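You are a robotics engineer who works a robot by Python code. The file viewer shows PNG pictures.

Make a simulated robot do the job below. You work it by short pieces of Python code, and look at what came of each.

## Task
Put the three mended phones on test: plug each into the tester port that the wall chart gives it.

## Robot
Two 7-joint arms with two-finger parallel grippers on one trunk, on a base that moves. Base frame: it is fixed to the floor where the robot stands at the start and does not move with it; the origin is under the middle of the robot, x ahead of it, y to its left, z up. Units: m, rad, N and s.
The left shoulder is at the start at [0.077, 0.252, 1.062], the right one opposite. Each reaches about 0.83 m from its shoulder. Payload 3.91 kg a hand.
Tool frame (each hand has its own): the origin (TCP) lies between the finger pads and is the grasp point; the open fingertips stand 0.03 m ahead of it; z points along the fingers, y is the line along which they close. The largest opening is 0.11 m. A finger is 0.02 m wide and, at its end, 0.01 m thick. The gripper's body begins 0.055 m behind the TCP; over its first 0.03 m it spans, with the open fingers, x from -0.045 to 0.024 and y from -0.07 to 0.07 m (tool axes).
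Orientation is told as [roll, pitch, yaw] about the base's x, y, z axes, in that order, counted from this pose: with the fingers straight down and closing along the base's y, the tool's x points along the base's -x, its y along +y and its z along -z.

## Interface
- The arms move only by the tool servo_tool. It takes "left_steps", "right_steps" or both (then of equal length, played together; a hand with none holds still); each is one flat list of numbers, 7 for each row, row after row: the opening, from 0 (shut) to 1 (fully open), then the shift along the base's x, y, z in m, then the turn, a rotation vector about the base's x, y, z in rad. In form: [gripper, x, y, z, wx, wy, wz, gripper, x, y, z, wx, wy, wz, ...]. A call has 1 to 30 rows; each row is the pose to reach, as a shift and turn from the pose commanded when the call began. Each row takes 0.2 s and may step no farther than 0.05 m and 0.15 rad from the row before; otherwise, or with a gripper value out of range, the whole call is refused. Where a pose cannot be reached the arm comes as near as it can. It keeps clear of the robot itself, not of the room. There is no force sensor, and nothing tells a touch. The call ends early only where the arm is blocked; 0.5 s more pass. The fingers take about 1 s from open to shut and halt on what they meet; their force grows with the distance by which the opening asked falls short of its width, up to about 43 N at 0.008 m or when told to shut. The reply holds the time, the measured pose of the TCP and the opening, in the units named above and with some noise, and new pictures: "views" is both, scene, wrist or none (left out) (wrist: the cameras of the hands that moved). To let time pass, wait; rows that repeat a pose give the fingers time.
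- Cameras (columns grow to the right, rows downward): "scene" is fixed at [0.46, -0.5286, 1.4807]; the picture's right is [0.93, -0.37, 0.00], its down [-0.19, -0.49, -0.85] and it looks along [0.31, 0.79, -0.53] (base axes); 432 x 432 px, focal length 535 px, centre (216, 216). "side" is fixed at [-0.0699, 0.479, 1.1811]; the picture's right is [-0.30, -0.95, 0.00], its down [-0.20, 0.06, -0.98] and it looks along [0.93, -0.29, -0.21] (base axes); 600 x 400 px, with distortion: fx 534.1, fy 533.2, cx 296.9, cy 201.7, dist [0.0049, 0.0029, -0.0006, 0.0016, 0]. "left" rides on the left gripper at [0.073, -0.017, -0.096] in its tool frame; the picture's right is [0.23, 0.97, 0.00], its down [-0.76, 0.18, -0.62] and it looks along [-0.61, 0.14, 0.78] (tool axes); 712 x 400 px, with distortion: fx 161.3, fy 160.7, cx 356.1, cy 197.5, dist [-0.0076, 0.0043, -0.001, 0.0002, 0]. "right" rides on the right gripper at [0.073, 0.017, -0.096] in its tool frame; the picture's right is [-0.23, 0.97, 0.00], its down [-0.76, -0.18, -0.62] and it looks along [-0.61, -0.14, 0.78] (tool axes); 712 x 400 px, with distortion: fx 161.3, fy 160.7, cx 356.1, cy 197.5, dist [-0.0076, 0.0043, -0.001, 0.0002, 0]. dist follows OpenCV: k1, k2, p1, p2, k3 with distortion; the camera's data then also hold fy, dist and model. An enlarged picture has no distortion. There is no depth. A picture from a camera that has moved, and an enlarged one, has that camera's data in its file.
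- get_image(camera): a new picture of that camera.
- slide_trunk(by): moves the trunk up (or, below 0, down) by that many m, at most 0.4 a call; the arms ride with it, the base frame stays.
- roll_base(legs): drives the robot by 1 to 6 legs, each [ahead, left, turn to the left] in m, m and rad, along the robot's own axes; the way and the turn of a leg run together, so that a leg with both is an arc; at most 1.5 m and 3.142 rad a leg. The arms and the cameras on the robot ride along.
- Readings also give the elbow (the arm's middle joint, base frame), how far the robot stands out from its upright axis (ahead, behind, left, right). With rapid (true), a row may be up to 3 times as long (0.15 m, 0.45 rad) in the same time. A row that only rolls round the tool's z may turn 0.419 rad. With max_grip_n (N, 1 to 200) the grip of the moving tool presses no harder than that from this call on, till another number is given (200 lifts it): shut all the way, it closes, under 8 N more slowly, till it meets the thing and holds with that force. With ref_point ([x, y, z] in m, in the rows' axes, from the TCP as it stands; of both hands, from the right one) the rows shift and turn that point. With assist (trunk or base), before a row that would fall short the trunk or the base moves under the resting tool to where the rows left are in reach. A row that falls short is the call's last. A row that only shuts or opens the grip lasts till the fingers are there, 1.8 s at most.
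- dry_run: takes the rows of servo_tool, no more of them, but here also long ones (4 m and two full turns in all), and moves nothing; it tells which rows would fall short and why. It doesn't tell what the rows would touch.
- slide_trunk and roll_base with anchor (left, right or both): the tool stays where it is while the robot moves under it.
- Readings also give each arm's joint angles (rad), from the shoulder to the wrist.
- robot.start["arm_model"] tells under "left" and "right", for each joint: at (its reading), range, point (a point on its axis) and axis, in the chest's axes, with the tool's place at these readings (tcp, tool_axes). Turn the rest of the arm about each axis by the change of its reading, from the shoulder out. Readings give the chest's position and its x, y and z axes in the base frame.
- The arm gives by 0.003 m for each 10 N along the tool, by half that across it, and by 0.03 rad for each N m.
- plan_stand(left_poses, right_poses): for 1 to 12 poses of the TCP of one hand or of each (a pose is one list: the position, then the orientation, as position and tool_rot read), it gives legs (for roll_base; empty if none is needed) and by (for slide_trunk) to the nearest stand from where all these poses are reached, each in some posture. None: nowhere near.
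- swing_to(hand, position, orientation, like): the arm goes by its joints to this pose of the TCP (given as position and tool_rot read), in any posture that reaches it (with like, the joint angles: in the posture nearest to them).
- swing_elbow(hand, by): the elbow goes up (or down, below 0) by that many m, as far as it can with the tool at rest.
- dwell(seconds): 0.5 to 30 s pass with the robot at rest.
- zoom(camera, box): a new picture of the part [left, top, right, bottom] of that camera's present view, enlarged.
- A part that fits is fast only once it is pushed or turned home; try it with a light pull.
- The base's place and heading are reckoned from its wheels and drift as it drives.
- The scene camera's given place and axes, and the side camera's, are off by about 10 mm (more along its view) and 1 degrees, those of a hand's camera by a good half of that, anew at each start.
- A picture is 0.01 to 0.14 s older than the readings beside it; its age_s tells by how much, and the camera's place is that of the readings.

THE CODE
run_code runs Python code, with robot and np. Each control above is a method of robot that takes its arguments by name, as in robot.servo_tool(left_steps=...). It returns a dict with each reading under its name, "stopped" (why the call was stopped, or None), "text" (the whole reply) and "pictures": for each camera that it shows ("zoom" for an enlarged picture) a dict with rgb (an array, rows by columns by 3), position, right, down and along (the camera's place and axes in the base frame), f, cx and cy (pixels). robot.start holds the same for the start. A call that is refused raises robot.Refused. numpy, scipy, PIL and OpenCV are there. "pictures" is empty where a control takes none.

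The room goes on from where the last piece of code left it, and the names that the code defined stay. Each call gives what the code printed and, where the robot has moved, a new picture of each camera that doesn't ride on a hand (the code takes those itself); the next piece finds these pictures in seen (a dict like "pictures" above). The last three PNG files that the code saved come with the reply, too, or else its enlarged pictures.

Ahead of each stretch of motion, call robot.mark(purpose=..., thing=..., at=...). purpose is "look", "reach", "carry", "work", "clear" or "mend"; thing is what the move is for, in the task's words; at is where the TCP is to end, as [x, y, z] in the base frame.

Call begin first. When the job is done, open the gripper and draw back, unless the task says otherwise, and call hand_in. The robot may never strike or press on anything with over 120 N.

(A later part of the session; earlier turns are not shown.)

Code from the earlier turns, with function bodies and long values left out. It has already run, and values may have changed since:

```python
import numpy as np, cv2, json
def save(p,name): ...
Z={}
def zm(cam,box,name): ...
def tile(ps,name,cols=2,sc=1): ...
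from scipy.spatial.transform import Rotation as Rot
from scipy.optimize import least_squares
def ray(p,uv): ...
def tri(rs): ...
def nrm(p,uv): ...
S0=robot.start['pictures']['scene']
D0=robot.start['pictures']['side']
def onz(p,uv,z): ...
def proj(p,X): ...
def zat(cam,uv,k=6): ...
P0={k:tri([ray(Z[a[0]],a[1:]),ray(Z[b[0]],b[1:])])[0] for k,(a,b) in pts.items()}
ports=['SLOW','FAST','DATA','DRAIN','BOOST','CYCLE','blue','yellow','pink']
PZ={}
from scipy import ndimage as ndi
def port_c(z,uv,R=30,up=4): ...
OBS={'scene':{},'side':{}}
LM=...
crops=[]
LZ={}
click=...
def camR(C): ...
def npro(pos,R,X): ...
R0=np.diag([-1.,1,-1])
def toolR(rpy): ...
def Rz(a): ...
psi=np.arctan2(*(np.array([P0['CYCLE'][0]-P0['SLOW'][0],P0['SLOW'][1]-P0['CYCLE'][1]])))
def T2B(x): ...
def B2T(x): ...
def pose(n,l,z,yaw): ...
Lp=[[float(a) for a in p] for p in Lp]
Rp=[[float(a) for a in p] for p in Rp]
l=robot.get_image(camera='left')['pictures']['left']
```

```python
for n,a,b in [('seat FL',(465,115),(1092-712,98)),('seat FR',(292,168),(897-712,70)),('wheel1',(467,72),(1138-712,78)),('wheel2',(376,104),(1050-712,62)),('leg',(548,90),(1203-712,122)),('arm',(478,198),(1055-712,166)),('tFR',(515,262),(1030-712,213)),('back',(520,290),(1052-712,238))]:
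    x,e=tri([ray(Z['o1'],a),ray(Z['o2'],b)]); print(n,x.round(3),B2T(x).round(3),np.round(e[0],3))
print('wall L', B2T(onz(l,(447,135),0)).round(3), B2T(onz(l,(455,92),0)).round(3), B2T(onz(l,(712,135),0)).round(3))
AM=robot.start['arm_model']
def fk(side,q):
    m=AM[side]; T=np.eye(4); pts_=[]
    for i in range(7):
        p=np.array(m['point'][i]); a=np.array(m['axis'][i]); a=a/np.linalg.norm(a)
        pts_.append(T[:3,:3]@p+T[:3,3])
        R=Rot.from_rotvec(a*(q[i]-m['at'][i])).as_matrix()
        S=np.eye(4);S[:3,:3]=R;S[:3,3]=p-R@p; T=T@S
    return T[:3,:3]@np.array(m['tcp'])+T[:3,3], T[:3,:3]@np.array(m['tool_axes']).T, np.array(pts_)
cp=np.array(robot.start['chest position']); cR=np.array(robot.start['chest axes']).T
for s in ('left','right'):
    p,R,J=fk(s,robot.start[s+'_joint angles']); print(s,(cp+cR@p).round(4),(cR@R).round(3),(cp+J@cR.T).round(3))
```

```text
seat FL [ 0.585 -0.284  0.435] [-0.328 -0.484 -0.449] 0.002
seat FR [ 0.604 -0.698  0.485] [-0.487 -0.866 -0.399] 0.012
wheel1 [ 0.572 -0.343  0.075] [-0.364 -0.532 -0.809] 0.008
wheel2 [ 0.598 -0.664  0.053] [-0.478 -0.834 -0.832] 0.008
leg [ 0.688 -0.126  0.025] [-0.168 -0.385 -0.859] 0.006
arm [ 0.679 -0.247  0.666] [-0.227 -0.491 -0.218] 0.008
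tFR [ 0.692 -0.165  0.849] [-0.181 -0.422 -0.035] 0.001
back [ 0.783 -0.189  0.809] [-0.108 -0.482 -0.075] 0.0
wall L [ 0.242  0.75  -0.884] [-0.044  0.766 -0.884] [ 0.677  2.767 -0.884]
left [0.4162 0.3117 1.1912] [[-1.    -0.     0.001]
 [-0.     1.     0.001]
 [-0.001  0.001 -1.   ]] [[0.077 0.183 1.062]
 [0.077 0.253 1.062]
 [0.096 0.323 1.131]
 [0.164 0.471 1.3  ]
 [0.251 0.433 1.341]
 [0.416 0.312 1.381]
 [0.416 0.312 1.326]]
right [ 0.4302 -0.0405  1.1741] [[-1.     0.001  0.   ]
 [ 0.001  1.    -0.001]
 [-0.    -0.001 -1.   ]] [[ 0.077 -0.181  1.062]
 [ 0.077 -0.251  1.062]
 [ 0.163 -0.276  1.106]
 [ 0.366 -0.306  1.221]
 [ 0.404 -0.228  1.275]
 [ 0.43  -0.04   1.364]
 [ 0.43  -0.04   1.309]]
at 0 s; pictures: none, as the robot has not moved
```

```python
def ik(side,p,R,q0,w=0.02,qref=None):
    rng=np.array(AM[side]['range']); mid=rng.mean(1); half=(rng[:,1]-rng[:,0])/2
    def f(q):
        a,B,_=fk(side,q)
        return np.r_[(a-p)*10,Rot.from_matrix(B@R.T).as_rotvec()*3,w*((q-mid)/half)**3,w*0.5*(q-q0)]
    s=least_squares(f,np.clip(q0,rng[:,0]+1e-3,rng[:,1]-1e-3),bounds=(rng[:,0],rng[:,1]),max_nfev=40)
    return s.x,np.linalg.norm(s.fun[:3])/10,np.minimum(s.x-rng[:,0],rng[:,1]-s.x)
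def segdist(a,b,c,d):
    A=a+np.linspace(0,1,25)[:,None]*(b-a); C=c+np.linspace(0,1,80)[:,None]*(d-c)
    return np.linalg.norm(A[:,None]-C[None],axis=2).min()
def test(n,l,hd,dz=0):
    b=T2B([n,l,0]);b[2]=0; Rb=Rz(psi+np.radians(hd)); c=b+Rb@(cp+[0,0,dz]); C=Rb@cR
    print('stand',b.round(3),hd,dz)
    for s,PP in (('left',Lp),('right',Rp)):
        q=np.array(robot.start[s+'_joint angles'])
        for P in PP:
            q,e,m=ik(s,C.T@(np.array(P[:3])-c),C.T@toolR(P[3:]),q)
            J=c+fk(s,q)[2]@C.T; tip=np.array(P[:3])-[0,0,.026]
            cl=[min(segdist(J[1],J[3],K['position'],tip),segdist(J[3],J[5],K['position'],tip)) for K in (S0,D0)]
            print(' ',s,B2T(P[:3]).round(2),'err',round(e,4),'margin',m.min().round(2),m.argmin(),'elbow',B2T(J[3]).round(2),'clear',np.round(cl,2),q.round(1))
test(-0.52,-0.125,0)
test(-0.52,-0.125,0,0.12)
test(-0.52,-0.10,-10,0.0)
```

```text
stand [ 0.258 -0.042  0.   ] 0 0
  left [-0.06  0.11  0.  ] err 0.0 margin 0.2 1 elbow [-0.23  0.35  0.31] clear [0.18 0.12] [-0.4  2.4  0.8  2.1  1.9 -1.2  2.6]
  left [-0.13  0.1   0.  ] err 0.0 margin 0.16 6 elbow [-0.24  0.36  0.3 ] clear [0.18 0.11] [-0.4  2.3  0.9  2.3  1.8 -1.2  2.8]
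  left [-0.03  0.04  0.  ] err 0.0 margin 0.03 1 elbow [-0.17  0.3   0.27] clear [0.18 0.1 ] [-0.6  2.5  1.1  1.9  1.8 -1.3  2.7]
  left [-0.01 -0.05  0.03] err 0.0366 margin 0.0 1 elbow [-0.15  0.28  0.2 ] clear [0.19 0.05] [-0.9  2.6  1.6  1.9  1.6 -1.5  1.3]
  left [-0.01 -0.1   0.03] err 0.0703 margin 0.0 1 elbow [-0.15  0.28  0.2 ] clear [0.21 0.04] [-0.9  2.6  1.6  1.9  1.6 -1.4  1.3]
  left [-0.01 -0.12  0.07] err 0.0892 margin 0.0 1 elbow [-0.15  0.28  0.23] clear [0.23 0.02] [-0.8  2.6  1.6  1.9  1.7 -1.4  1.3]
  right [-0.03 -0.37  0.  ] err 0.0 margin 0.44 5 elbow [-0.21 -0.62  0.19] clear [0.08 0.21] [ 2.2  0.9 -1.6  1.9 -1.5  1.6 -0.5]
  right [-0.07 -0.29  0.  ] err 0.0 margin 0.44 3 elbow [-0.18 -0.58  0.2 ] clear [0.07 0.2 ] [ 2.2  0.8 -1.6  2.1 -1.5  1.5 -0.3]
  right [-0.14 -0.31  0.  ] err 0.0 margin 0.2 3 elbow [-0.21 -0.61  0.2 ] clear [0.06 0.2 ] [ 2.2  0.9 -1.6  2.3 -1.5  1.5 -0.1]
  right [-0.01 -0.25  0.03] err 0.0 margin 0.45 5 elbow [-0.15 -0.53  0.22] clear [0.08 0.21] [ 2.3  0.6 -1.6  1.8 -1.5  1.6 -1.9]
  right [-0.01 -0.23  0.07] err 0.0 margin 0.41 5 elbow [-0.14 -0.51  0.25] clear [0.08 0.21] [ 2.4  0.5 -1.6  1.7 -1.4  1.6 -1.9]
  right [-0.01 -0.02  0.07] err 0.0 margin 0.28 1 elbow [-0.12 -0.31  0.25] clear [0.06 0.21] [ 2.4 -0.1 -1.6  1.2 -1.3  1.6 -1.9]
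stand [ 0.258 -0.042  0.   ] 0 0.12
  left [-0.06  0.11  0.  ] err 0.0 margin 0.19 1 elbow [-0.19  0.34  0.35] clear [0.18 0.19] [-0.7  2.4  0.9  2.   1.6 -1.   2.7]
  left [-0.13  0.1   0.  ] err 0.0 margin 0.03 6 elbow [-0.2   0.36  0.34] clear [0.18 0.19] [-0.8  2.3  0.9  2.2  1.4 -1.1  3. ]
  left [-0.03  0.04  0.  ] err 0.0 margin 0.01 1 elbow [-0.15  0.29  0.32] clear [0.18 0.18] [-0.9  2.6  1.1  1.8  1.6 -1.1  2.8]
  left [-0.01 -0.05  0.03] err 0.0388 margin 0.0 1 elbow [-0.15  0.28  0.25] clear [0.2  0.12] [-1.2  2.6  1.5  1.8  1.4 -1.4  1.3]
  left [-0.01 -0.1   0.03] err 0.0727 margin 0.0 0 elbow [-0.15  0.28  0.25] clear [0.22 0.12] [-1.2  2.6  1.5  1.9  1.4 -1.3  1.3]
  left [-0.01 -0.12  0.07] err 0.0881 margin 0.0 1 elbow [-0.15  0.28  0.27] clear [0.23 0.1 ] [-1.1  2.6  1.6  1.9  1.5 -1.4  1.3]
  right [-0.03 -0.37  0.  ] err 0.0 margin 0.6 5 elbow [-0.21 -0.61  0.25] clear [0.03 0.21] [ 1.9  0.9 -1.6  1.9 -1.8  1.4 -0.5]
  right [-0.07 -0.29  0.  ] err 0.0 margin 0.5 3 elbow [-0.18 -0.58  0.24] clear [0.01 0.2 ] [ 1.9  0.7 -1.7  2.  -1.8  1.4 -0.3]
  right [-0.14 -0.31  0.  ] err 0.0 margin 0.26 3 elbow [-0.21 -0.61  0.24] clear [0.01 0.2 ] [ 1.9  0.8 -1.7  2.2 -1.9  1.4 -0.1]
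  right [-0.01 -0.25  0.03] err 0.0 margin 0.59 5 elbow [-0.15 -0.53  0.27] clear [0.02 0.21] [ 2.   0.6 -1.7  1.8 -1.7  1.4 -1.9]
  right [-0.01 -0.23  0.07] err 0.0 margin 0.55 5 elbow [-0.14 -0.51  0.3 ] clear [0.02 0.21] [ 2.1  0.5 -1.7  1.7 -1.6  1.5 -1.9]
  right [-0.01 -0.02  0.07] err 0.0 margin 0.28 1 elbow [-0.12 -0.31  0.29] clear [0.02 0.21] [ 2.1 -0.1 -1.7  1.2 -1.5  1.5 -1.8]
stand [ 0.247 -0.019  0.   ] -10 0.0
  left [-0.06  0.11  0.  ] err 0.0001 margin 0.26 6 elbow [-0.2   0.35  0.33] clear [0.18 0.13] [-0.1  2.2  0.6  2.2  1.8 -1.1  2.7]
  left [-0.13  0.1   0.  ] err 0.0 margin 0.03 6 elbow [-0.21  0.37  0.32] clear [0.18 0.12] [-0.1  2.2  0.6  2.4  1.8 -1.1  3. ]
  left [-0.03  0.04  0.  ] err 0.0 margin 0.15 6 elbow [-0.14  0.3   0.3 ] clear [0.18 0.11] [-0.5  2.4  0.9  2.   1.8 -1.2  2.9]
  left [-0.01 -0.05  0.03] err 0.0 margin 0.0 1 elbow [-0.1   0.24  0.27] clear [0.17 0.08] [-0.7  2.6  1.2  1.9  1.8 -1.4  1.4]
  left [-0.01 -0.1   0.03] err 0.0263 margin 0.0 1 elbow [-0.08  0.24  0.2 ] clear [0.18 0.04] [-0.9  2.6  1.6  1.9  1.7 -1.5  1.5]
  left [-0.01 -0.12  0.07] err 0.0454 margin 0.0 1 elbow [-0.09  0.24  0.24] clear [0.2  0.03] [-0.8  2.6  1.6  1.9  1.7 -1.5  1.5]
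  right [-0.03 -0.37  0.  ] err 0.0 margin 0.46 5 elbow [-0.24 -0.59  0.2 ] clear [0.06 0.21] [ 2.2  0.7 -1.6  1.7 -1.5  1.5 -0.7]
  right [-0.07 -0.29  0.  ] err 0.0 margin 0.5 5 elbow [-0.22 -0.56  0.21] clear [0.07 0.2 ] [ 2.2  0.6 -1.7  1.9 -1.5  1.5 -0.4]
  right [-0.14 -0.31  0.  ] err 0.0 margin 0.35 3 elbow [-0.25 -0.6   0.21] clear [0.07 0.2 ] [ 2.3  0.7 -1.7  2.2 -1.5  1.5 -0.3]
  right [-0.01 -0.25  0.03] err 0.0 margin 0.46 5 elbow [-0.19 -0.5   0.22] clear [0.07 0.21] [ 2.3  0.4 -1.6  1.6 -1.4  1.5 -2.1]
  right [-0.01 -0.23  0.07] err 0.0 margin 0.42 5 elbow [-0.19 -0.48  0.25] clear [0.07 0.21] [ 2.4  0.3 -1.6  1.5 -1.4  1.6 -2.1]
  right [-0.01 -0.02  0.07] err 0.0 margin 0.09 1 elbow [-0.17 -0.28  0.25] clear [0.04 0.21] [ 2.4 -0.3 -1.6  1.  -1.3  1.6 -2. ]
at 0 s; pictures: none, as the robot has not moved
```

```python
def test2(n,l,hd,dz=0):
    b=T2B([n,l,0]);b[2]=0; Rb=Rz(psi+np.radians(hd)); c=b+Rb@(cp+[0,0,dz]); C=Rb@cR; out=[]
    for s,PP in (('left',[Lp[1],Lp[5]]),('right',[Rp[0],Rp[5]])):
        q=np.array(robot.start[s+'_joint angles'])
        for P in PP:
            q,e,m=ik(s,C.T@(np.array(P[:3])-c),C.T@toolR(P[3:]),q)
            out.append((round(e,3),round(m.min(),2),int(m.argmin())))
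    print(n,l,hd,b[:2].round(2),out)
for n,l,hd in [(-.52,-.2,0),(-.52,-.25,0),(-.56,-.2,0),(-.52,-.15,-10),(-.52,-.2,-10),(-.55,-.15,-10),(-.5,-.1,-20),(-.5,-.05,-25)]: test2(n,l,hd)
def dry_stand(n,l,hd,side,PP):
    b=T2B([n,l,0]);b[2]=0; Rb=Rz(psi+np.radians(hd))
    p0=np.array(robot.start[side+'_position']); rows=[]
    for P in PP:
        p=Rb.T@(np.array(P[:3])-b); rows+= [0.5]+list(p-p0)+[0,0,P[5]-psi-np.radians(hd)]
    return robot.dry_run(**{side+'_steps':[float(a) for a in rows]})['text']
print(dry_stand(-.52,-.125,0,'left',[Lp[0],Lp[4],Lp[2],Lp[5],Lp[1],Lp[3]]))
print(dry_stand(-.52,-.125,0,'right',[Rp[0],Rp[3],Rp[1],Rp[4],Rp[2],Rp[5]]))
```

```text
-0.52 -0.2 0 [ 0.29 -0.11] [(np.float64(0.0), np.float64(0.22), 3), (np.float64(0.039), np.float64(0.0), 1), (np.float64(0.0), np.float64(0.46), 5), (np.float64(0.002), np.float64(0.0), 1)]
-0.52 -0.25 0 [ 0.31 -0.15] [(np.float64(0.0), np.float64(0.26), 3), (np.float64(0.007), np.float64(0.0), 1), (np.float64(0.0), np.float64(0.48), 5), (np.float64(0.034), np.float64(0.0), 1)]
-0.56 -0.2 0 [ 0.25 -0.13] [(np.float64(0.0), np.float64(0.31), 1), (np.float64(0.052), np.float64(0.0), 1), (np.float64(0.0), np.float64(0.47), 5), (np.float64(0.016), np.float64(0.0), 1)]
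-0.52 -0.15 -10 [ 0.27 -0.06] [(np.float64(0.0), np.float64(0.06), 3), (np.float64(0.011), np.float64(0.0), 1), (np.float64(0.0), np.float64(0.48), 5), (np.float64(0.017), np.float64(0.0), 1)]
-0.52 -0.2 -10 [ 0.29 -0.11] [(np.float64(0.0), np.float64(0.08), 3), (np.float64(0.0), np.float64(0.04), 1), (np.float64(0.0), np.float64(0.49), 5), (np.float64(0.048), np.float64(0.0), 1)]
-0.55 -0.15 -10 [ 0.24 -0.08] [(np.float64(0.0), np.float64(0.16), 3), (np.float64(0.017), np.float64(0.0), 1), (np.float64(0.0), np.float64(0.48), 5), (np.float64(0.028), np.float64(0.0), 1)]
-0.5 -0.1 -20 [ 0.27 -0.01] [(np.float64(0.03), np.float64(0.0), 3), (np.float64(0.0), np.float64(0.02), 1), (np.float64(0.0), np.float64(0.49), 5), (np.float64(0.026), np.float64(0.0), 1)]
-0.5 -0.05 -25 [0.24 0.03] [(np.float64(0.039), np.float64(0.0), 3), (np.float64(0.0), np.float64(0.0), 1), (np.float64(0.0), np.float64(0.48), 5), (np.float64(0.019), np.float64(0.0), 1)]
left hand would fall short: row 2, 3, 4, 5, 6 (row 2: joint 2 at its end (1 is at the shoulder); short by 0.101 m and 0.733 rad; another posture of the arm reaches the last pose; with assist the robot looks for a place from which the rows are in reach)
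every row is in reach
at 0 s; pictures: scene, side
```

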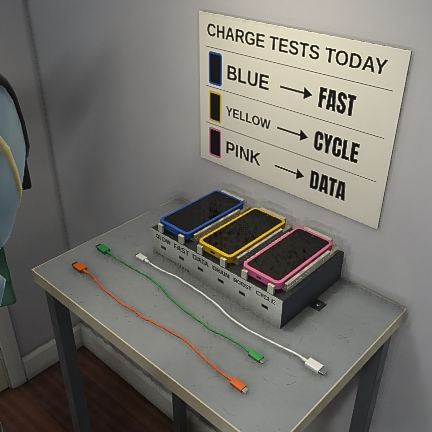

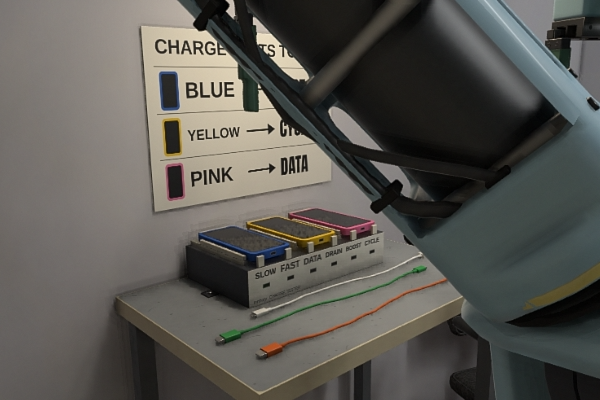

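```python
n_,l_=-0.535,-0.115
print(dry_stand(n_,l_,0,'right',[Rp[0],Rp[3],Rp[1],Rp[4],Rp[2],pose(-.26,-.2,.03,-45),pose(-.26,-.05,.05,0),Rp[5]]))
b=T2B([n_,l_,0]);b[2]=0; Rb=Rz(psi); c=b+Rb@cp; C=Rb@cR
for q0 in ([2.2,.8,1.6,1.9,1.5,1.5,0.5],[2.2,.8,-1.6,1.9,1.5,1.5,0.5],[2.2,.8,1.6,1.9,-1.5,-1.5,-2.5]):
    q=np.array(q0); print(q0)
    for P in Lp:
        q,e,m=ik('left',C.T@(np.array(P[:3])-c),C.T@toolR(P[3:]),q)
        J=c+fk('left',q)[2]@C.T; tip=np.array(P[:3])-[0,0,.026]
        cl=[min(segdist(J[1],J[3],K['position'],tip),segdist(J[3],J[5],K['position'],tip)) for K in (S0,D0)]
        print(' ',B2T(P[:3]).round(2),'err',round(e,4),'margin',m.min().round(2),m.argmin(),'elbow',B2T(J[3]).round(2),'clear',np.round(cl,2),q.round(1))
print(b)
```

```text
right hand would fall short: row 7 (row 7: the arm would meet the robot's body; short by 0.036 m and 0.175 rad; another posture of the arm reaches the last pose; with assist the robot looks for a place from which the rows are in reach)
[2.2, 0.8, 1.6, 1.9, 1.5, 1.5, 0.5]
  [-0.06  0.11  0.  ] err 0.0931 margin 0.0 1 elbow [-0.22  0.02  0.38] clear [0.21 0.11] [ 2.9 -0.4  2.6  2.3  1.6  0.8  3. ]
  [-0.13  0.1   0.  ] err 0.0963 margin 0.0 2 elbow [-0.23  0.02  0.39] clear [0.22 0.12] [ 3.  -0.4  2.6  2.4  1.5  0.9  3. ]
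  [-0.03  0.04  0.  ] err 0.1429 margin 0.0 1 elbow [-0.2   0.02  0.36] clear [0.26 0.12] [ 2.8 -0.4  2.6  2.2  1.6  1.   3. ]
  [-0.01 -0.05  0.03] err 0.1289 margin 0.0 1 elbow [-0.16  0.02  0.27] clear [0.23 0.14] [ 2.5 -0.4  2.6  0.8  0.8  1.6  3. ]
  [-0.01 -0.1   0.03] err 0.1399 margin 0.0 1 elbow [-0.15  0.02  0.25] clear [0.24 0.12] [ 2.4 -0.4  2.6  0.6  0.8  1.6  3. ]
  [-0.01 -0.12  0.07] err 0.1409 margin 0.0 1 elbow [-0.16  0.02  0.27] clear [0.25 0.1 ] [ 2.5 -0.4  2.6  0.5  0.8  1.7  3. ]
[2.2, 0.8, -1.6, 1.9, 1.5, 1.5, 0.5]
  [-0.06  0.11  0.  ] err 0.0 margin 0.51 3 elbow [-0.22  0.37  0.22] clear [0.18 0.07] [ 2.3  0.9 -1.8  2.  -1.5  1.5 -0.5]
  [-0.13  0.1   0.  ] err 0.0 margin 0.27 3 elbow [-0.24  0.39  0.2 ] clear [0.18 0.06] [ 2.3  0.9 -1.7  2.2 -1.5  1.5 -0.3]
  [-0.03  0.04  0.  ] err 0.0 margin 0.49 5 elbow [-0.17  0.31  0.21] clear [0.18 0.06] [ 2.2  0.6 -1.7  1.8 -1.5  1.5 -0.4]
  [-0.01 -0.05  0.03] err 0.0 margin 0.46 5 elbow [-0.14  0.23  0.22] clear [0.17 0.06] [ 2.3  0.4 -1.6  1.6 -1.4  1.5 -1.9]
  [-0.01 -0.1   0.03] err 0.0 margin 0.48 5 elbow [-0.13  0.19  0.23] clear [0.17 0.06] [ 2.3  0.2 -1.7  1.5 -1.4  1.5 -1.9]
  [-0.01 -0.12  0.07] err 0.0 margin 0.43 5 elbow [-0.13  0.16  0.25] clear [0.17 0.05] [ 2.4  0.2 -1.6  1.4 -1.3  1.6 -1.9]
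[2.2, 0.8, 1.6, 1.9, -1.5, -1.5, -2.5]
  [-0.06  0.11  0.  ] err 0.0654 margin 0.0 1 elbow [-0.21  0.02  0.37] clear [0.23 0.2 ] [ 2.9 -0.4  2.6  1.9 -2.2 -1.   0.7]
  [-0.13  0.1   0.  ] err 0.0864 margin 0.0 1 elbow [-0.23  0.02  0.39] clear [0.24 0.19] [ 3.  -0.4  2.6  2.2 -2.  -1.   0.4]
  [-0.03  0.04  0.  ] err 0.1036 margin 0.0 1 elbow [-0.18  0.02  0.33] clear [0.25 0.19] [ 2.7 -0.4  2.6  1.5 -2.2 -1.2  1. ]
  [-0.01 -0.05  0.03] err 0.115 margin 0.0 1 elbow [-0.14  0.02  0.18] clear [0.16 0.11] [ 2.2 -0.4  2.6  0.  -2.5 -1.9  0.4]
  [-0.01 -0.1   0.03] err 0.1073 margin 0.0 1 elbow [-0.14  0.02  0.18] clear [0.19 0.09] [ 2.2 -0.4  2.6  0.  -2.5 -1.8  0.4]
  [-0.01 -0.12  0.07] err 0.1011 margin 0.0 3 elbow [-0.15  0.02  0.21] clear [0.2  0.08] [ 2.3 -0.4  2.6  0.  -2.4 -1.9  0.4]
[ 0.2402195  -0.03890356  0.        ]
at 0 s; pictures: scene, side
```

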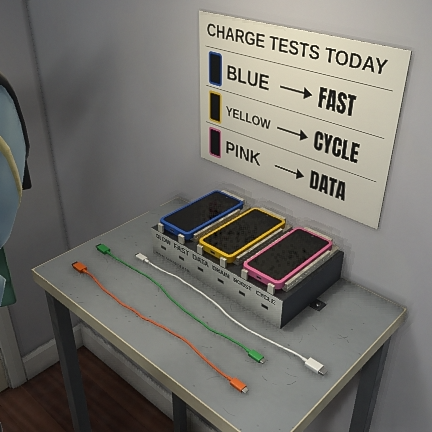

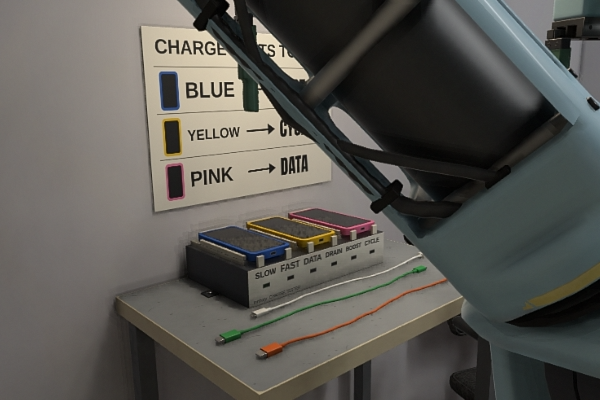

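```python
robot.mark(purpose='reach',thing='leads on the table',at=[0.646,0.107,1.173])
r=robot.roll_base(legs=[[0.2306,-0.0889,0.442]])
print(r['text']); last=r
l=robot.get_image(camera='left')['pictures']['left']; rr=robot.get_image(camera='right')['pictures']['right']
tile([l,rr],'a.png',cols=1,sc=1.7)
```

```text
t: 2.1
left_position: [0.485, 0.4221, 1.1912]
left_tool_rot: [0.001, 0.001, 0.448]
left_opening: 0.1101
left_joint angles: [0.297, 2.368, 0.77, 1.693, 2.393, -1.766, 0.632]
left_elbow: [0.1919, 0.4586, 1.2975]
right_position: [0.6508, 0.1112, 1.1743]
right_tool_rot: [0.001, 0.002, 0.446]
right_opening: 0.11
right_joint angles: [2.609, 0.251, -1.244, 1.496, -1.098, 2.011, -1.71]
right_elbow: [0.706, -0.1528, 1.2179]
trunk travel left (down, up): [-0.325, 0.189]
robot x, y, heading: [0.2462, -0.0367, 0.44]
stands out: [0.478, 0.311, 0.551, 0.379]
chest position: [0.2987, -0.0117, 1.0728]
chest axes: [[0.7622, 0.3657, -0.5342], [-0.4325, 0.9016, 0.0002], [0.4817, 0.2309, 0.8454]]
at 2 s; pictures: scene, side, a.png
```

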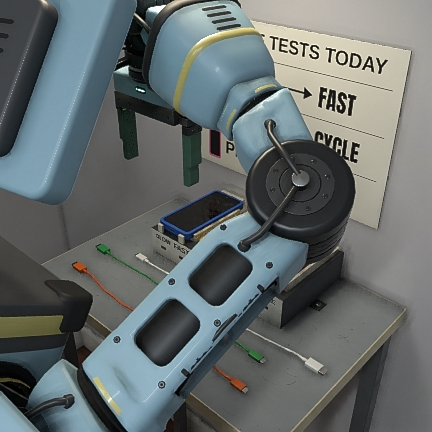

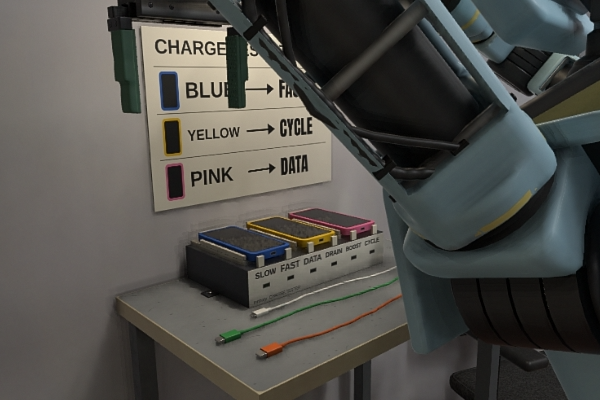

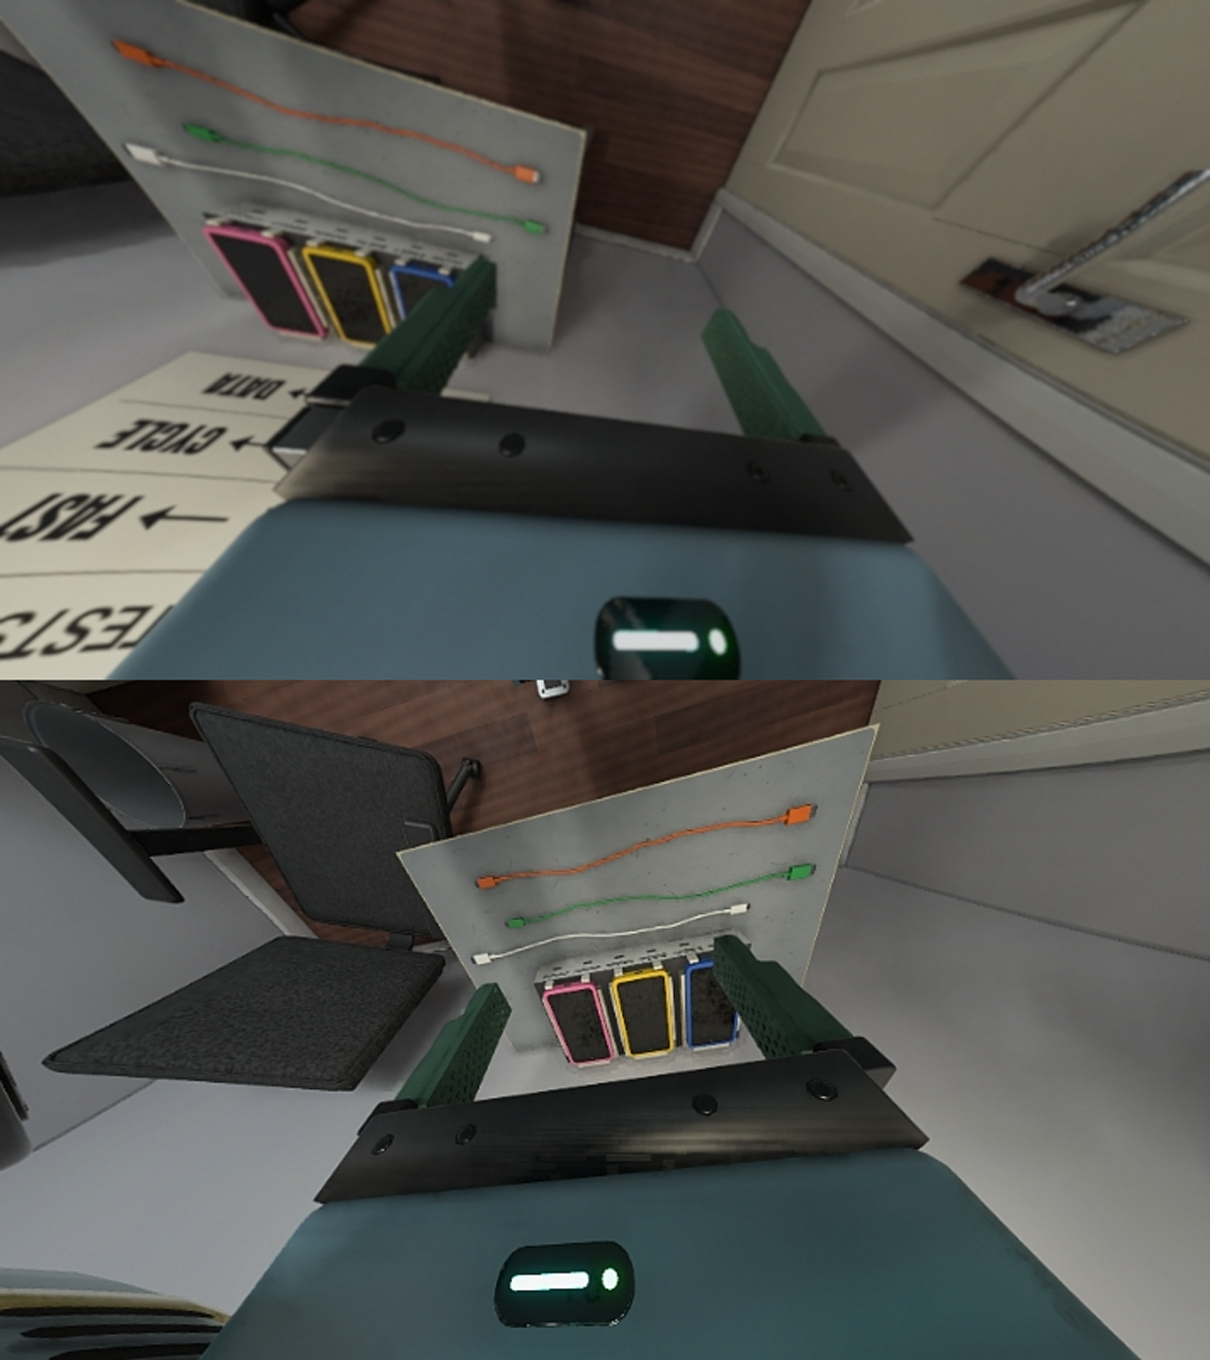

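```python
def state(r):
    return {s:(np.array(r[s+'_position']),toolR(r[s+'_tool_rot']),r[s+'_opening']) for s in ('left','right')}
g=robot.get_image(camera='right'); print(g.keys()); print(g['text'])
for i in range(3):
    g=robot.get_image(camera='right')['pictures']['right']; print(g['position'],g['along'])
tile([zm('right',[305,135,424,202],'r1'),zm('right',[400,120,519,187],'r2'),zm('right',[225,90,344,157],'r3'),zm('right',[245,145,364,212],'r4')],'a.png')
tile([zm('left',[110,105,229,172],'l1'),zm('left',[200,120,319,187],'l2'),zm('left',[360,165,479,232],'l3'),zm('left',[260,60,379,127],'l4')],'b.png')
tile([zm('scene',[100,110,172,182],'sf1'),zm('scene',[155,130,227,202],'sf2'),zm('side',[80,65,180,131],'df1'),zm('side',[190,60,290,126],'df2')],'c.png')
print(Z['r1']['position'],Z['r2']['position'])
```

```text
dict_keys(['stopped', 'text', 'taken', 'pictures'])
taken
[0.5781 0.096  1.2715] [ 0.608   0.1338 -0.7826]
[0.5781 0.096  1.2715] [ 0.608   0.1338 -0.7826]
[0.5781 0.096  1.2715] [ 0.608   0.1338 -0.7826]
[0.5781 0.096  1.2715] [0.5781 0.096  1.2715]
at 2 s; pictures: a.png, b.png, c.png
```

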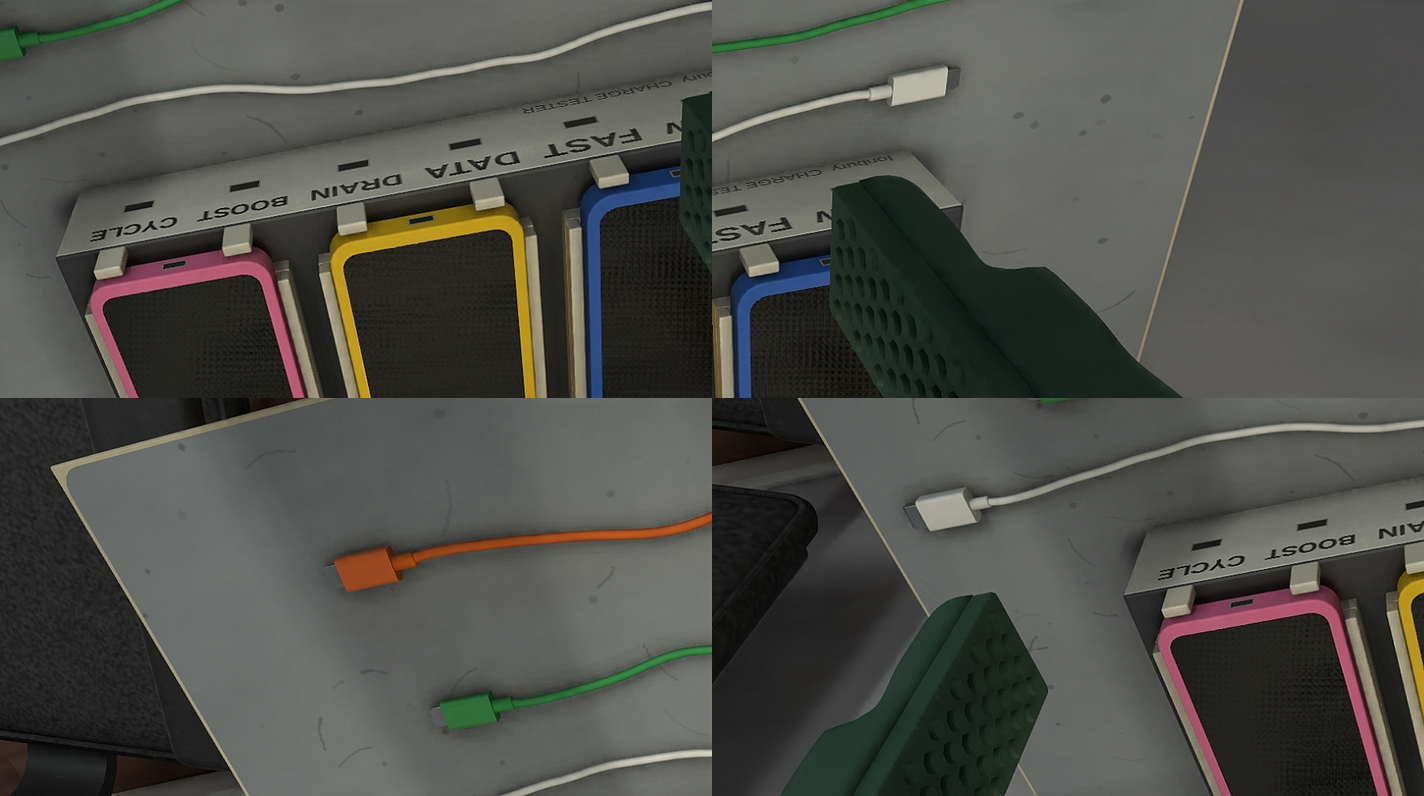

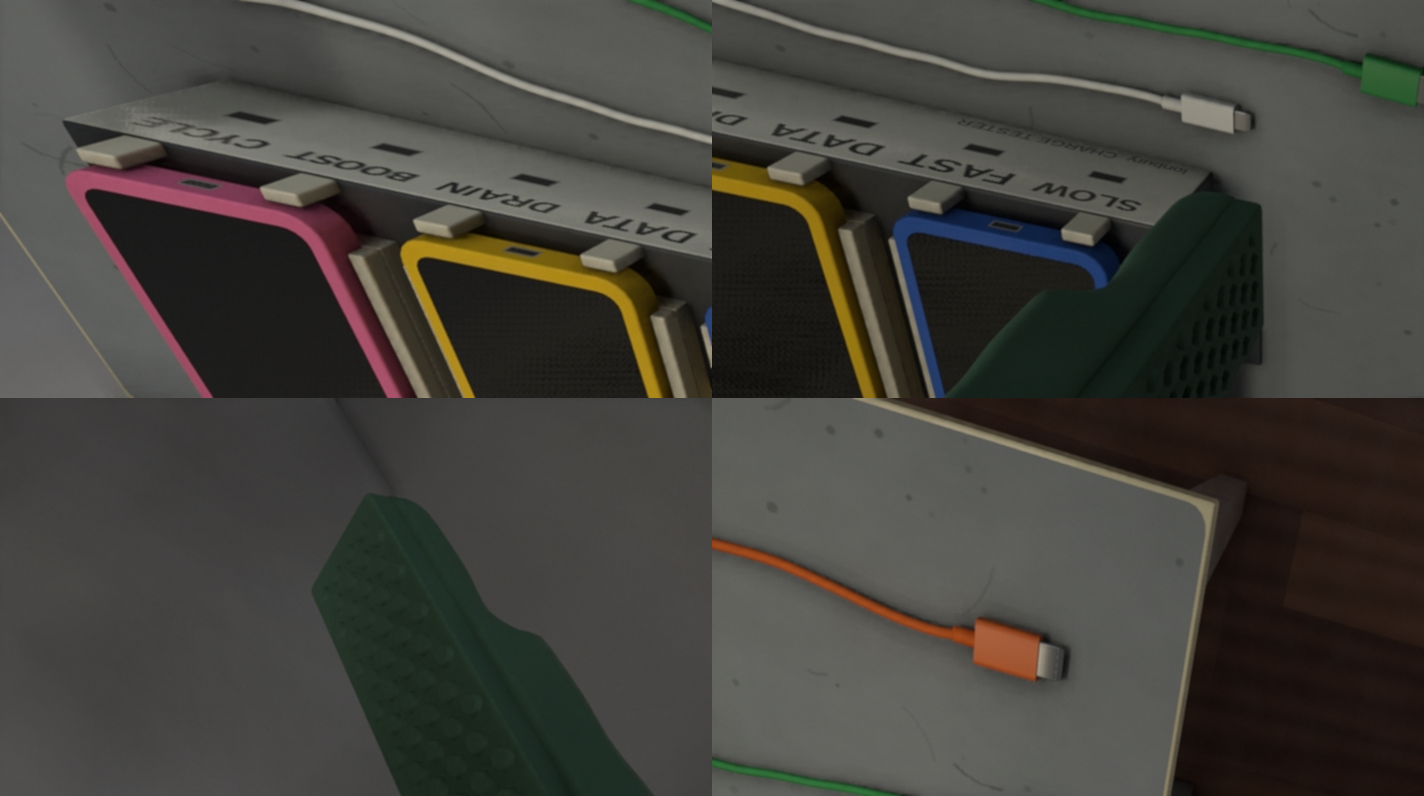

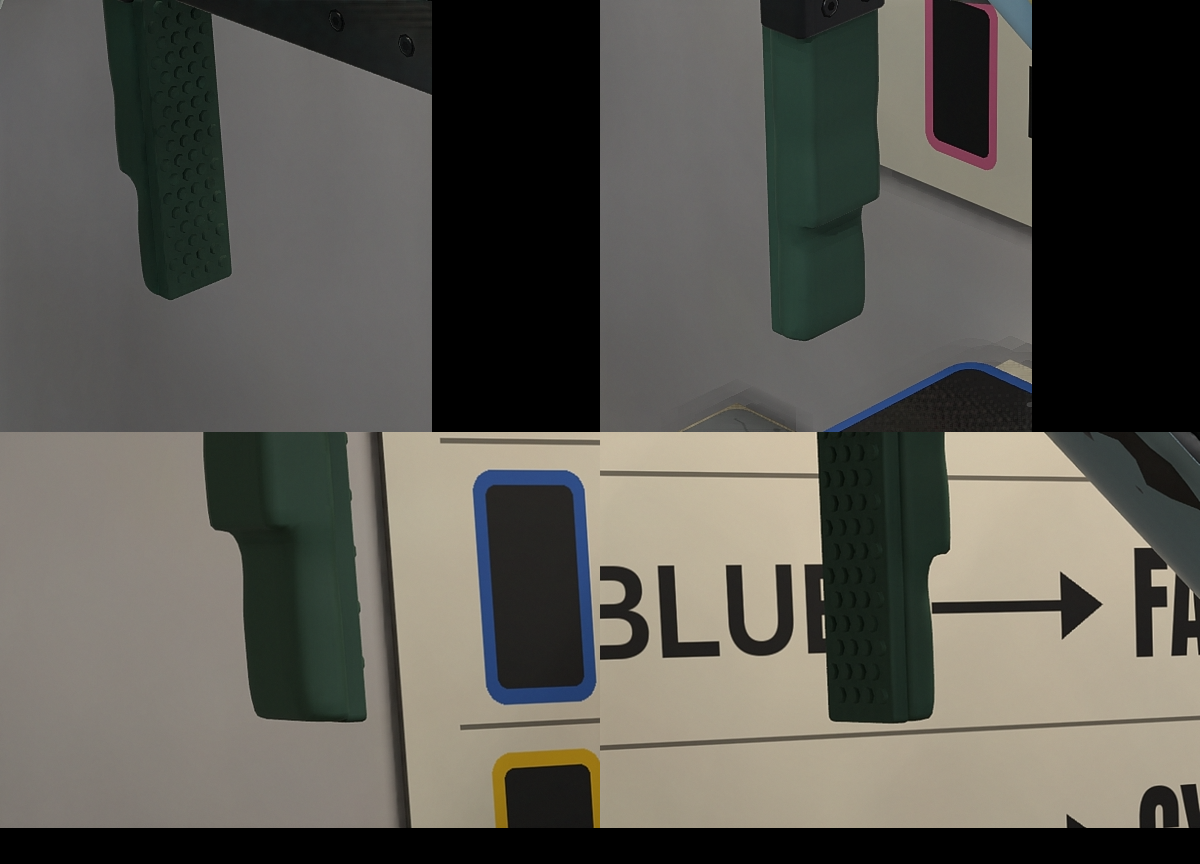

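```python
STOPS=[]   # each: dict(side, cam pos, cam R, tcp, toolR, opening)
def add_stop(r,side,pic):
    STOPS.append(dict(side=side,cp=pic['position'].copy(),cR=camR(pic),tp=np.array(r[side+'_position']),tR=toolR(r[side+'_tool_rot']),op=r[side+'_opening'])); return len(STOPS)-1
OB=[]  # (camera or stop index, landmark, normalised uv, sigma)
def ob(c,lm,z,uv,s=1.0): OB.append((c,lm,nrm(z,uv),s/z['f']))
for cam in ('scene','side'):
    for k,v in OBS[cam].items(): OB.append((cam,k,v,(0.4 if k in ports else 1.2)/3200))
s0r=add_stop(robot.start,'right',robot.start['pictures']['right']); s0l=add_stop(robot.start,'left',robot.start['pictures']['left'])
sr=add_stop(last,'right',Z['r1']); sl=add_stop(last,'left',Z['l1'])
def dark_c(z,uv,R=24):
    u,v=np.round(uv).astype(int)
    c=cv2.resize(z['rgb'][v-R:v+R,u-R:u+R],None,fx=4,fy=4,interpolation=cv2.INTER_CUBIC).astype(float); g=cv2.GaussianBlur(c.max(2),(0,0),2)
    lo=g[R*4-6:R*4+6,R*4-6:R*4+6].mean(); hi=min(np.percentile(g,70),110)
    lab,n=ndi.label(g<(lo+hi)/2); i=lab[R*4,R*4]
    yy,xx=np.nonzero(ndi.binary_fill_holes(lab==i)); o=np.array([(xx.mean()+.5)/4+u-R,(yy.mean()+.5)/4+v-R])
    return o if (i>0 and np.linalg.norm(o-uv)<2.5) else None
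for st,zn,d in [(sr,'r1',{'CYCLE':(139,206),'BOOST':(244,186),'DRAIN':(353,165),'DATA':(465,144),'FAST':(580,122),'pink':(174,265),'yellow':(421,219)}),
 (sl,'l1',{'CYCLE':(253,118),'BOOST':(396,150),'DRAIN':(534,180),'DATA':(668,210),'pink':(200,185),'yellow':(522,252)}),
 (sl,'l2',{'DATA':(143,121),'FAST':(272,150),'SLOW':(395,177),'blue':(293,227)})]:
    for k,uv in d.items():
        o=dark_c(Z[zn],np.array(uv,float),R=30); print(zn,k,uv,o)
        ob(st,k,Z[zn],o if o is not None else uv,0.4 if o is not None else 1)
ob(sr,'TR',Z['r1'],(57,257),1.2); ob(sr,'BR',Z['r1'],(78,195),1.5); ob(sr,'BL',Z['r2'],(196,152),1.5); ob(sr,'TL',Z['r2'],(250,205),1.5)
ob(sl,'TR',Z['l1'],(63,122),1.5); ob(sl,'tFL',Z['l4'],(506,104),2)
# finger corners: ('F',stop,sx,sy)
ob(sr,('F',sr,1,1),Z['r2'],(120,188),1.5); ob(sr,('F',sr,-1,1),Z['r2'],(119,305),2); ob(sr,('F',sr,1,-1),Z['r4'],(280,194),1.5); ob(sr,('F',sr,-1,-1),Z['r4'],(336,292),1.5)
ob(sl,('F',sl,1,-1),Z['l2'],(549,204),1.5); ob(sl,('F',sl,-1,-1),Z['l2'],(552,328),2); ob(sl,('F',sl,1,1),Z['l3'],(369,95),1.5); ob(sl,('F',sl,-1,1),Z['l3'],(311,194),1.5)
ob('scene',('F',sr,1,1),Z['sf1'],(171,300),2); ob('scene',('F',sr,-1,1),Z['sf1'],(232,275),2); ob('scene',('F',sr,1,-1),Z['sf2'],(172,330),2)
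ob('side',('F',sl,1,1),Z['df1'],(367,288),2); ob('side',('F',sl,-1,-1),Z['df2'],(229,288),2); ob('side',('F',sl,1,-1),Z['df2'],(293,290),3)
for s in STOPS: print(s['side'],(s['tR'].T@(s['cp']-s['tp'])).round(4),(s['tR'].T@s['cR']).T.round(4).tolist())
```

```text
r1 CYCLE (139, 206) [138.60810574 206.49238445]
r1 BOOST (244, 186) [244.65611511 186.28003597]
r1 DRAIN (353, 165) [353.36807219 165.59643346]
r1 DATA (465, 144) [465.28108639 144.22251309]
r1 FAST (580, 122) [580.55925525 122.29140915]
r1 pink (174, 265) [174.26912929 264.83756596]
r1 yellow (421, 219) [421.20278084 219.90748899]
l1 CYCLE (253, 118) [251.62554672 117.73722664]
l1 BOOST (396, 150) [396.54444956 149.71153846]
l1 DRAIN (534, 180) [534.91608997 180.13383589]
l1 DATA (668, 210) [667.76062834 209.44846257]
l1 pink (200, 185) [200.012179   184.22941843]
l1 yellow (522, 252) [522.60461507 251.68646523]
l2 DATA (143, 121) [143.33705476 121.84655768]
l2 FAST (272, 150) [271.93314953 150.08819106]
l2 SLOW (395, 177) [395.48119335 177.32839879]
l2 blue (293, 227) [293.6261658  226.25336788]
right [ 0.0727  0.0162 -0.0979] [[-0.2277, 0.9737, -0.0009], [-0.7626, -0.1789, -0.6217], [-0.6055, -0.1409, 0.7833]]
left [ 0.0729 -0.0153 -0.0945] [[0.2246, 0.9745, 0.002], [-0.762, 0.1769, -0.6229], [-0.6073, 0.1384, 0.7823]]
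right [ 0.0723  0.0177 -0.097 ] [[-0.2274, 0.9738, 0.0005], [-0.7608, -0.1773, -0.6243], [-0.6078, -0.1423, 0.7812]]
left [ 0.0694 -0.0158 -0.0965] [[0.2274, 0.9738, 0.0018], [-0.7603, 0.1787, -0.6246], [-0.6085, 0.1406, 0.781]]
at 2 s; pictures: none, as the robot has not moved
```

```python
def nomM(side):
    s=1 if side=='right' else -1
    M=np.array([[-0.2265*s,0.974,0],[-0.7612,-0.1778*s,-0.6236],[-0.6073,-0.1408*s,0.7819]]).T
    U,_,Vt=np.linalg.svd(M); return np.array([0.073,0.017*s,-0.096]),U@Vt
def rv(v): return Rot.from_rotvec(v).as_matrix()
PAR={'T':np.r_[P0['SLOW'],psi],'pitch':np.array([0.05]),'scene':np.zeros(6),'side':np.zeros(6),'left':np.zeros(6),'right':np.zeros(6),'fing':np.array([0.01,0.03,0.0]),
 'ph':np.array([0.0065,0.046,-0.0193,-0.1243,-0.2293]),'box':np.array([0.0335,0.0305,-0.0285]),'tFL':B2T(P0['tFL']),'cTL':B2T(P0['cTL']),'cBL':B2T(P0['cBL']),'cBR':B2T(P0['cBR'])}
def toolpose(P,i):
    s=STOPS[i]; d=P.get(i,np.zeros(6)); return s['tp']+d[:3], rv(d[3:])@s['tR']
def campose(P,c):
    if c in ('scene','side'):
        K=S0 if c=='scene' else D0; d=P[c]; return K['position']+d[:3], rv(d[3:])@camR(K)
    p,R=toolpose(P,c); side=STOPS[c]['side']; m,M=nomM(side); d=P[side]
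    return p+R@(m+d[:3]), R@rv(d[3:])@M
def lmT(P,k):
    if k in ports[:6]: return np.array([0,-P['pitch'][0]*ports.index(k),0])
    if k in ports[6:]: return np.array([P['ph'][0],P['ph'][2+ports.index(k)-6],P['ph'][1]])
    if k in ('TL','TR','BL','BR'):
        b=P['box']; return np.array([0,b[0] if k[1]=='L' else -5*P['pitch'][0]-b[0], b[1] if k[0]=='T' else b[2]])
    return P[k]
def TB(x,P=None):
    P=P or PAR; return P['T'][:3]+np.asarray(x,float)@Rz(P['T'][3]).T
def BT(x,P=None):
    P=P or PAR; return (np.asarray(x,float)-P['T'][:3])@Rz(P['T'][3])
def lmB(P,k):
    if isinstance(k,tuple):
        _,i,sx,sy=k; p,R=toolpose(P,i); f=P['fing']
        return p+R@np.array([sx*f[0],sy*(STOPS[i]['op']/2+f[2]),f[1]])
    return TB(lmT(P,k),P)
def resid(P,detail=False):
    cps={}; out=[]
    for c,k,uv,s in OB:
        if c not in cps: cps[c]=campose(P,c)
        out.append((npro(*cps[c],lmB(P,k))[0]-uv)/s)
    if detail: return out
    o=[np.concatenate(out)]
    for c in ('scene','side'): o+=[P[c][:3]/0.012,P[c][3:]/0.017]
    for c in ('left','right'): o+=[P[c][:3]/0.004,P[c][3:]/0.008]
    o+=[(P['fing']-[0.01,0.03,0])/[0.001,0.001,0.0005],(P['pitch']-0.05)/0.001]
    for i in P:
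        if isinstance(i,int):
            s=STOPS[i]; p,R=toolpose(P,i); m,M=nomM(s['side'])
            o+=[P[i][:3]/0.001,P[i][3:]/0.002,(p+R@m-s['cp'])/0.001,Rot.from_matrix(R@M@s['cR'].T).as_rotvec()/0.002]
    return np.concatenate(o)
def solve(free=None,verbose=True):
    for c,k,_,_ in OB:
        for i in ([c] if isinstance(c,int) else [])+([k[1]] if isinstance(k,tuple) else []):
            PAR.setdefault(i,np.zeros(6))
    keys=free or list(PAR); sz=np.cumsum([0]+[len(PAR[k]) for k in keys])
    def un(x):
        P=dict(PAR); P.update({k:x[sz[j]:sz[j+1]] for j,k in enumerate(keys)}); return P
    s=least_squares(lambda x:resid(un(x)),np.concatenate([PAR[k] for k in keys]),loss='soft_l1',f_scale=2,x_scale=0.001,max_nfev=25)
    PAR.update(un(s.x)); cov=np.sqrt(np.diag(np.linalg.inv(s.jac.T@s.jac)))
    if verbose:
        for j,k in enumerate(keys):
            if k not in ('tFL','cTL','cBL','cBR'): print(k,PAR[k].round(4),'+-',(cov[sz[j]:sz[j+1]]*1000).round(1))
    d=resid(PAR,True); print('rms',np.sqrt(np.mean(np.square(d))).round(2),'bad',[(OB[j][0],OB[j][1],x.round(1)) for j,x in enumerate(d) if np.abs(x).max()>3])
np.set_printoptions(suppress=True,linewidth=160)
solve()
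```

```text
T [0.7012 0.2987 0.8808 0.4305] +- [1.3 0.9 1.7 1.8]
pitch [0.05] +- [0.2]
scene [ 0.0114  0.0009 -0.0055  0.0061 -0.0033 -0.0147] +- [2.6 2.9 2.8 2.2 3.8 2.2]
side [ 0.0029 -0.0033  0.0022  0.015  -0.0055  0.0109] +- [2.7 1.6 2.4 1.7 3.8 2.2]
left [-0.0002 -0.0023  0.0055 -0.0068 -0.0045  0.0002] +- [0.6 0.3 1.2 1.5 4.2 1.8]
right [-0.0009 -0.0006  0.0019 -0.0048 -0.007  -0.0096] +- [0.6 0.5 1.2 2.6 4.3 2.2]
fing [0.0097 0.0296 0.0007] +- [0.1 1.  0.3]
ph [ 0.006   0.0467 -0.02   -0.125  -0.2299] +- [0.2 0.2 0.1 0.4 0.8]
box [ 0.0338  0.0311 -0.0286] +- [0.2 0.2 0.3]
2 [ 0.0001  0.0005  0.0008 -0.0003 -0.0005 -0.0001] +- [0.6 0.7 0.6 1.3 1.4 1.3]
3 [ 0.0013  0.0012  0.0001 -0.     -0.0007 -0.0001] +- [0.8 0.9 0.6 1.3 1.4 1.3]
rms 0.73 bad [(2, 'BR', array([ 1.2, -3.1]))]
at 2 s; pictures: none, as the robot has not moved
```

```python
def cal(z,c):
    p,R=campose(PAR,c); Rt=Rz(PAR['T'][3]).T
    return dict(rgb=z['rgb'],position=BT(p),right=Rt@R[:,0],down=Rt@R[:,1],along=Rt@R[:,2],f=z['f'],cx=z['cx'],cy=z['cy'])
def rect(k,c,e1,e2,w,h,res=0.0001,grid=0.005):
    # picture of the plane through c; e1 to the right, e2 down
    c,e1,e2=map(lambda a:np.array(a,float),(c,e1,e2)); W=int(w/res);H=int(h/res)
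    u,v=np.meshgrid((np.arange(W)+.5-W/2)*res,(np.arange(H)+.5-H/2)*res)
    uv=proj(k,(c+u[...,None]*e1+v[...,None]*e2).reshape(-1,3)).reshape(H,W,2).astype(np.float32)-0.5
    im=cv2.remap(k['rgb'],uv[...,0],uv[...,1],cv2.INTER_CUBIC)
    if grid:
        o=im.copy()
        for i in range(-20,21):
            col=(255,0,0) if i==0 else (0,255,255)
            x=int(W/2+i*grid/res); y=int(H/2+i*grid/res); cv2.line(o,(x,0),(x,H),col,1); cv2.line(o,(0,y),(W,y),col,1)
        im=cv2.addWeighted(o,.35,im,.65,0)
    return {'rgb':im}
K={n:cal(Z[n],'scene') for n in ('p1','p2','p3','p4')}; K.update({n:cal(Z[n],'side') for n in ('q1','q2')}); K.update({n:cal(Z[n],sr) for n in ('r1','r2','r3','r4')}); K.update({n:cal(Z[n],sl) for n in ('l1','l2','l4')})
for n,a in {'gA':[('p1',(378/1.5,108/1.5)),('q1',(362/2,282/2))],'oA':[('p1',(164/1.5,272/1.5)),('q1',(853/2,446/2)),('l4',(296,250))],'wC':[('p2',((936-648)/1.5,281/1.5)),('q2',(421/2,(1166-792)/2)),('r2',(206,85)),('l2',(497,112))],'wA':[('p4',((1003-648)/1.5,(953-648)/1.5)),('r4',(232,109))]}.items():
    x,e=tri([ray(K[k],uv) for k,uv in a]); print(n,x.round(4),np.round(e,4))
print(PAR['tFL'])
zt=-0.0205
tile([rect(K[k],[n,l,zt],[0,-1,0],[-1,0,0],.06,.035) for k,n,l in [('p4',-.028,-.369),('r4',-.028,-.369),('p1',-.062,.112),('q1',-.062,.112),('p1',-.128,.097),('l4',-.128,.097)]]+[rect(K[k],[n,l,zt-.0015],[0,-1,0],[-1,0,0],.06,.035) for k,n,l in [('p2',-.028,.035),('r2',-.028,.035)]],'a.png')
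```

```text
gA [-0.0613  0.112  -0.0212] [0.0009 0.0009]
oA [-0.1303  0.096  -0.0211] [0.0015 0.0006 0.0011]
wC [-0.0286  0.0349 -0.0236] [0.0016 0.0004 0.001  0.001 ]
wA [-0.0325 -0.3716 -0.0215] [0.0015 0.0015]
[-0.19416241  0.16448512 -0.03008471]
at 2 s; pictures: a.png
```

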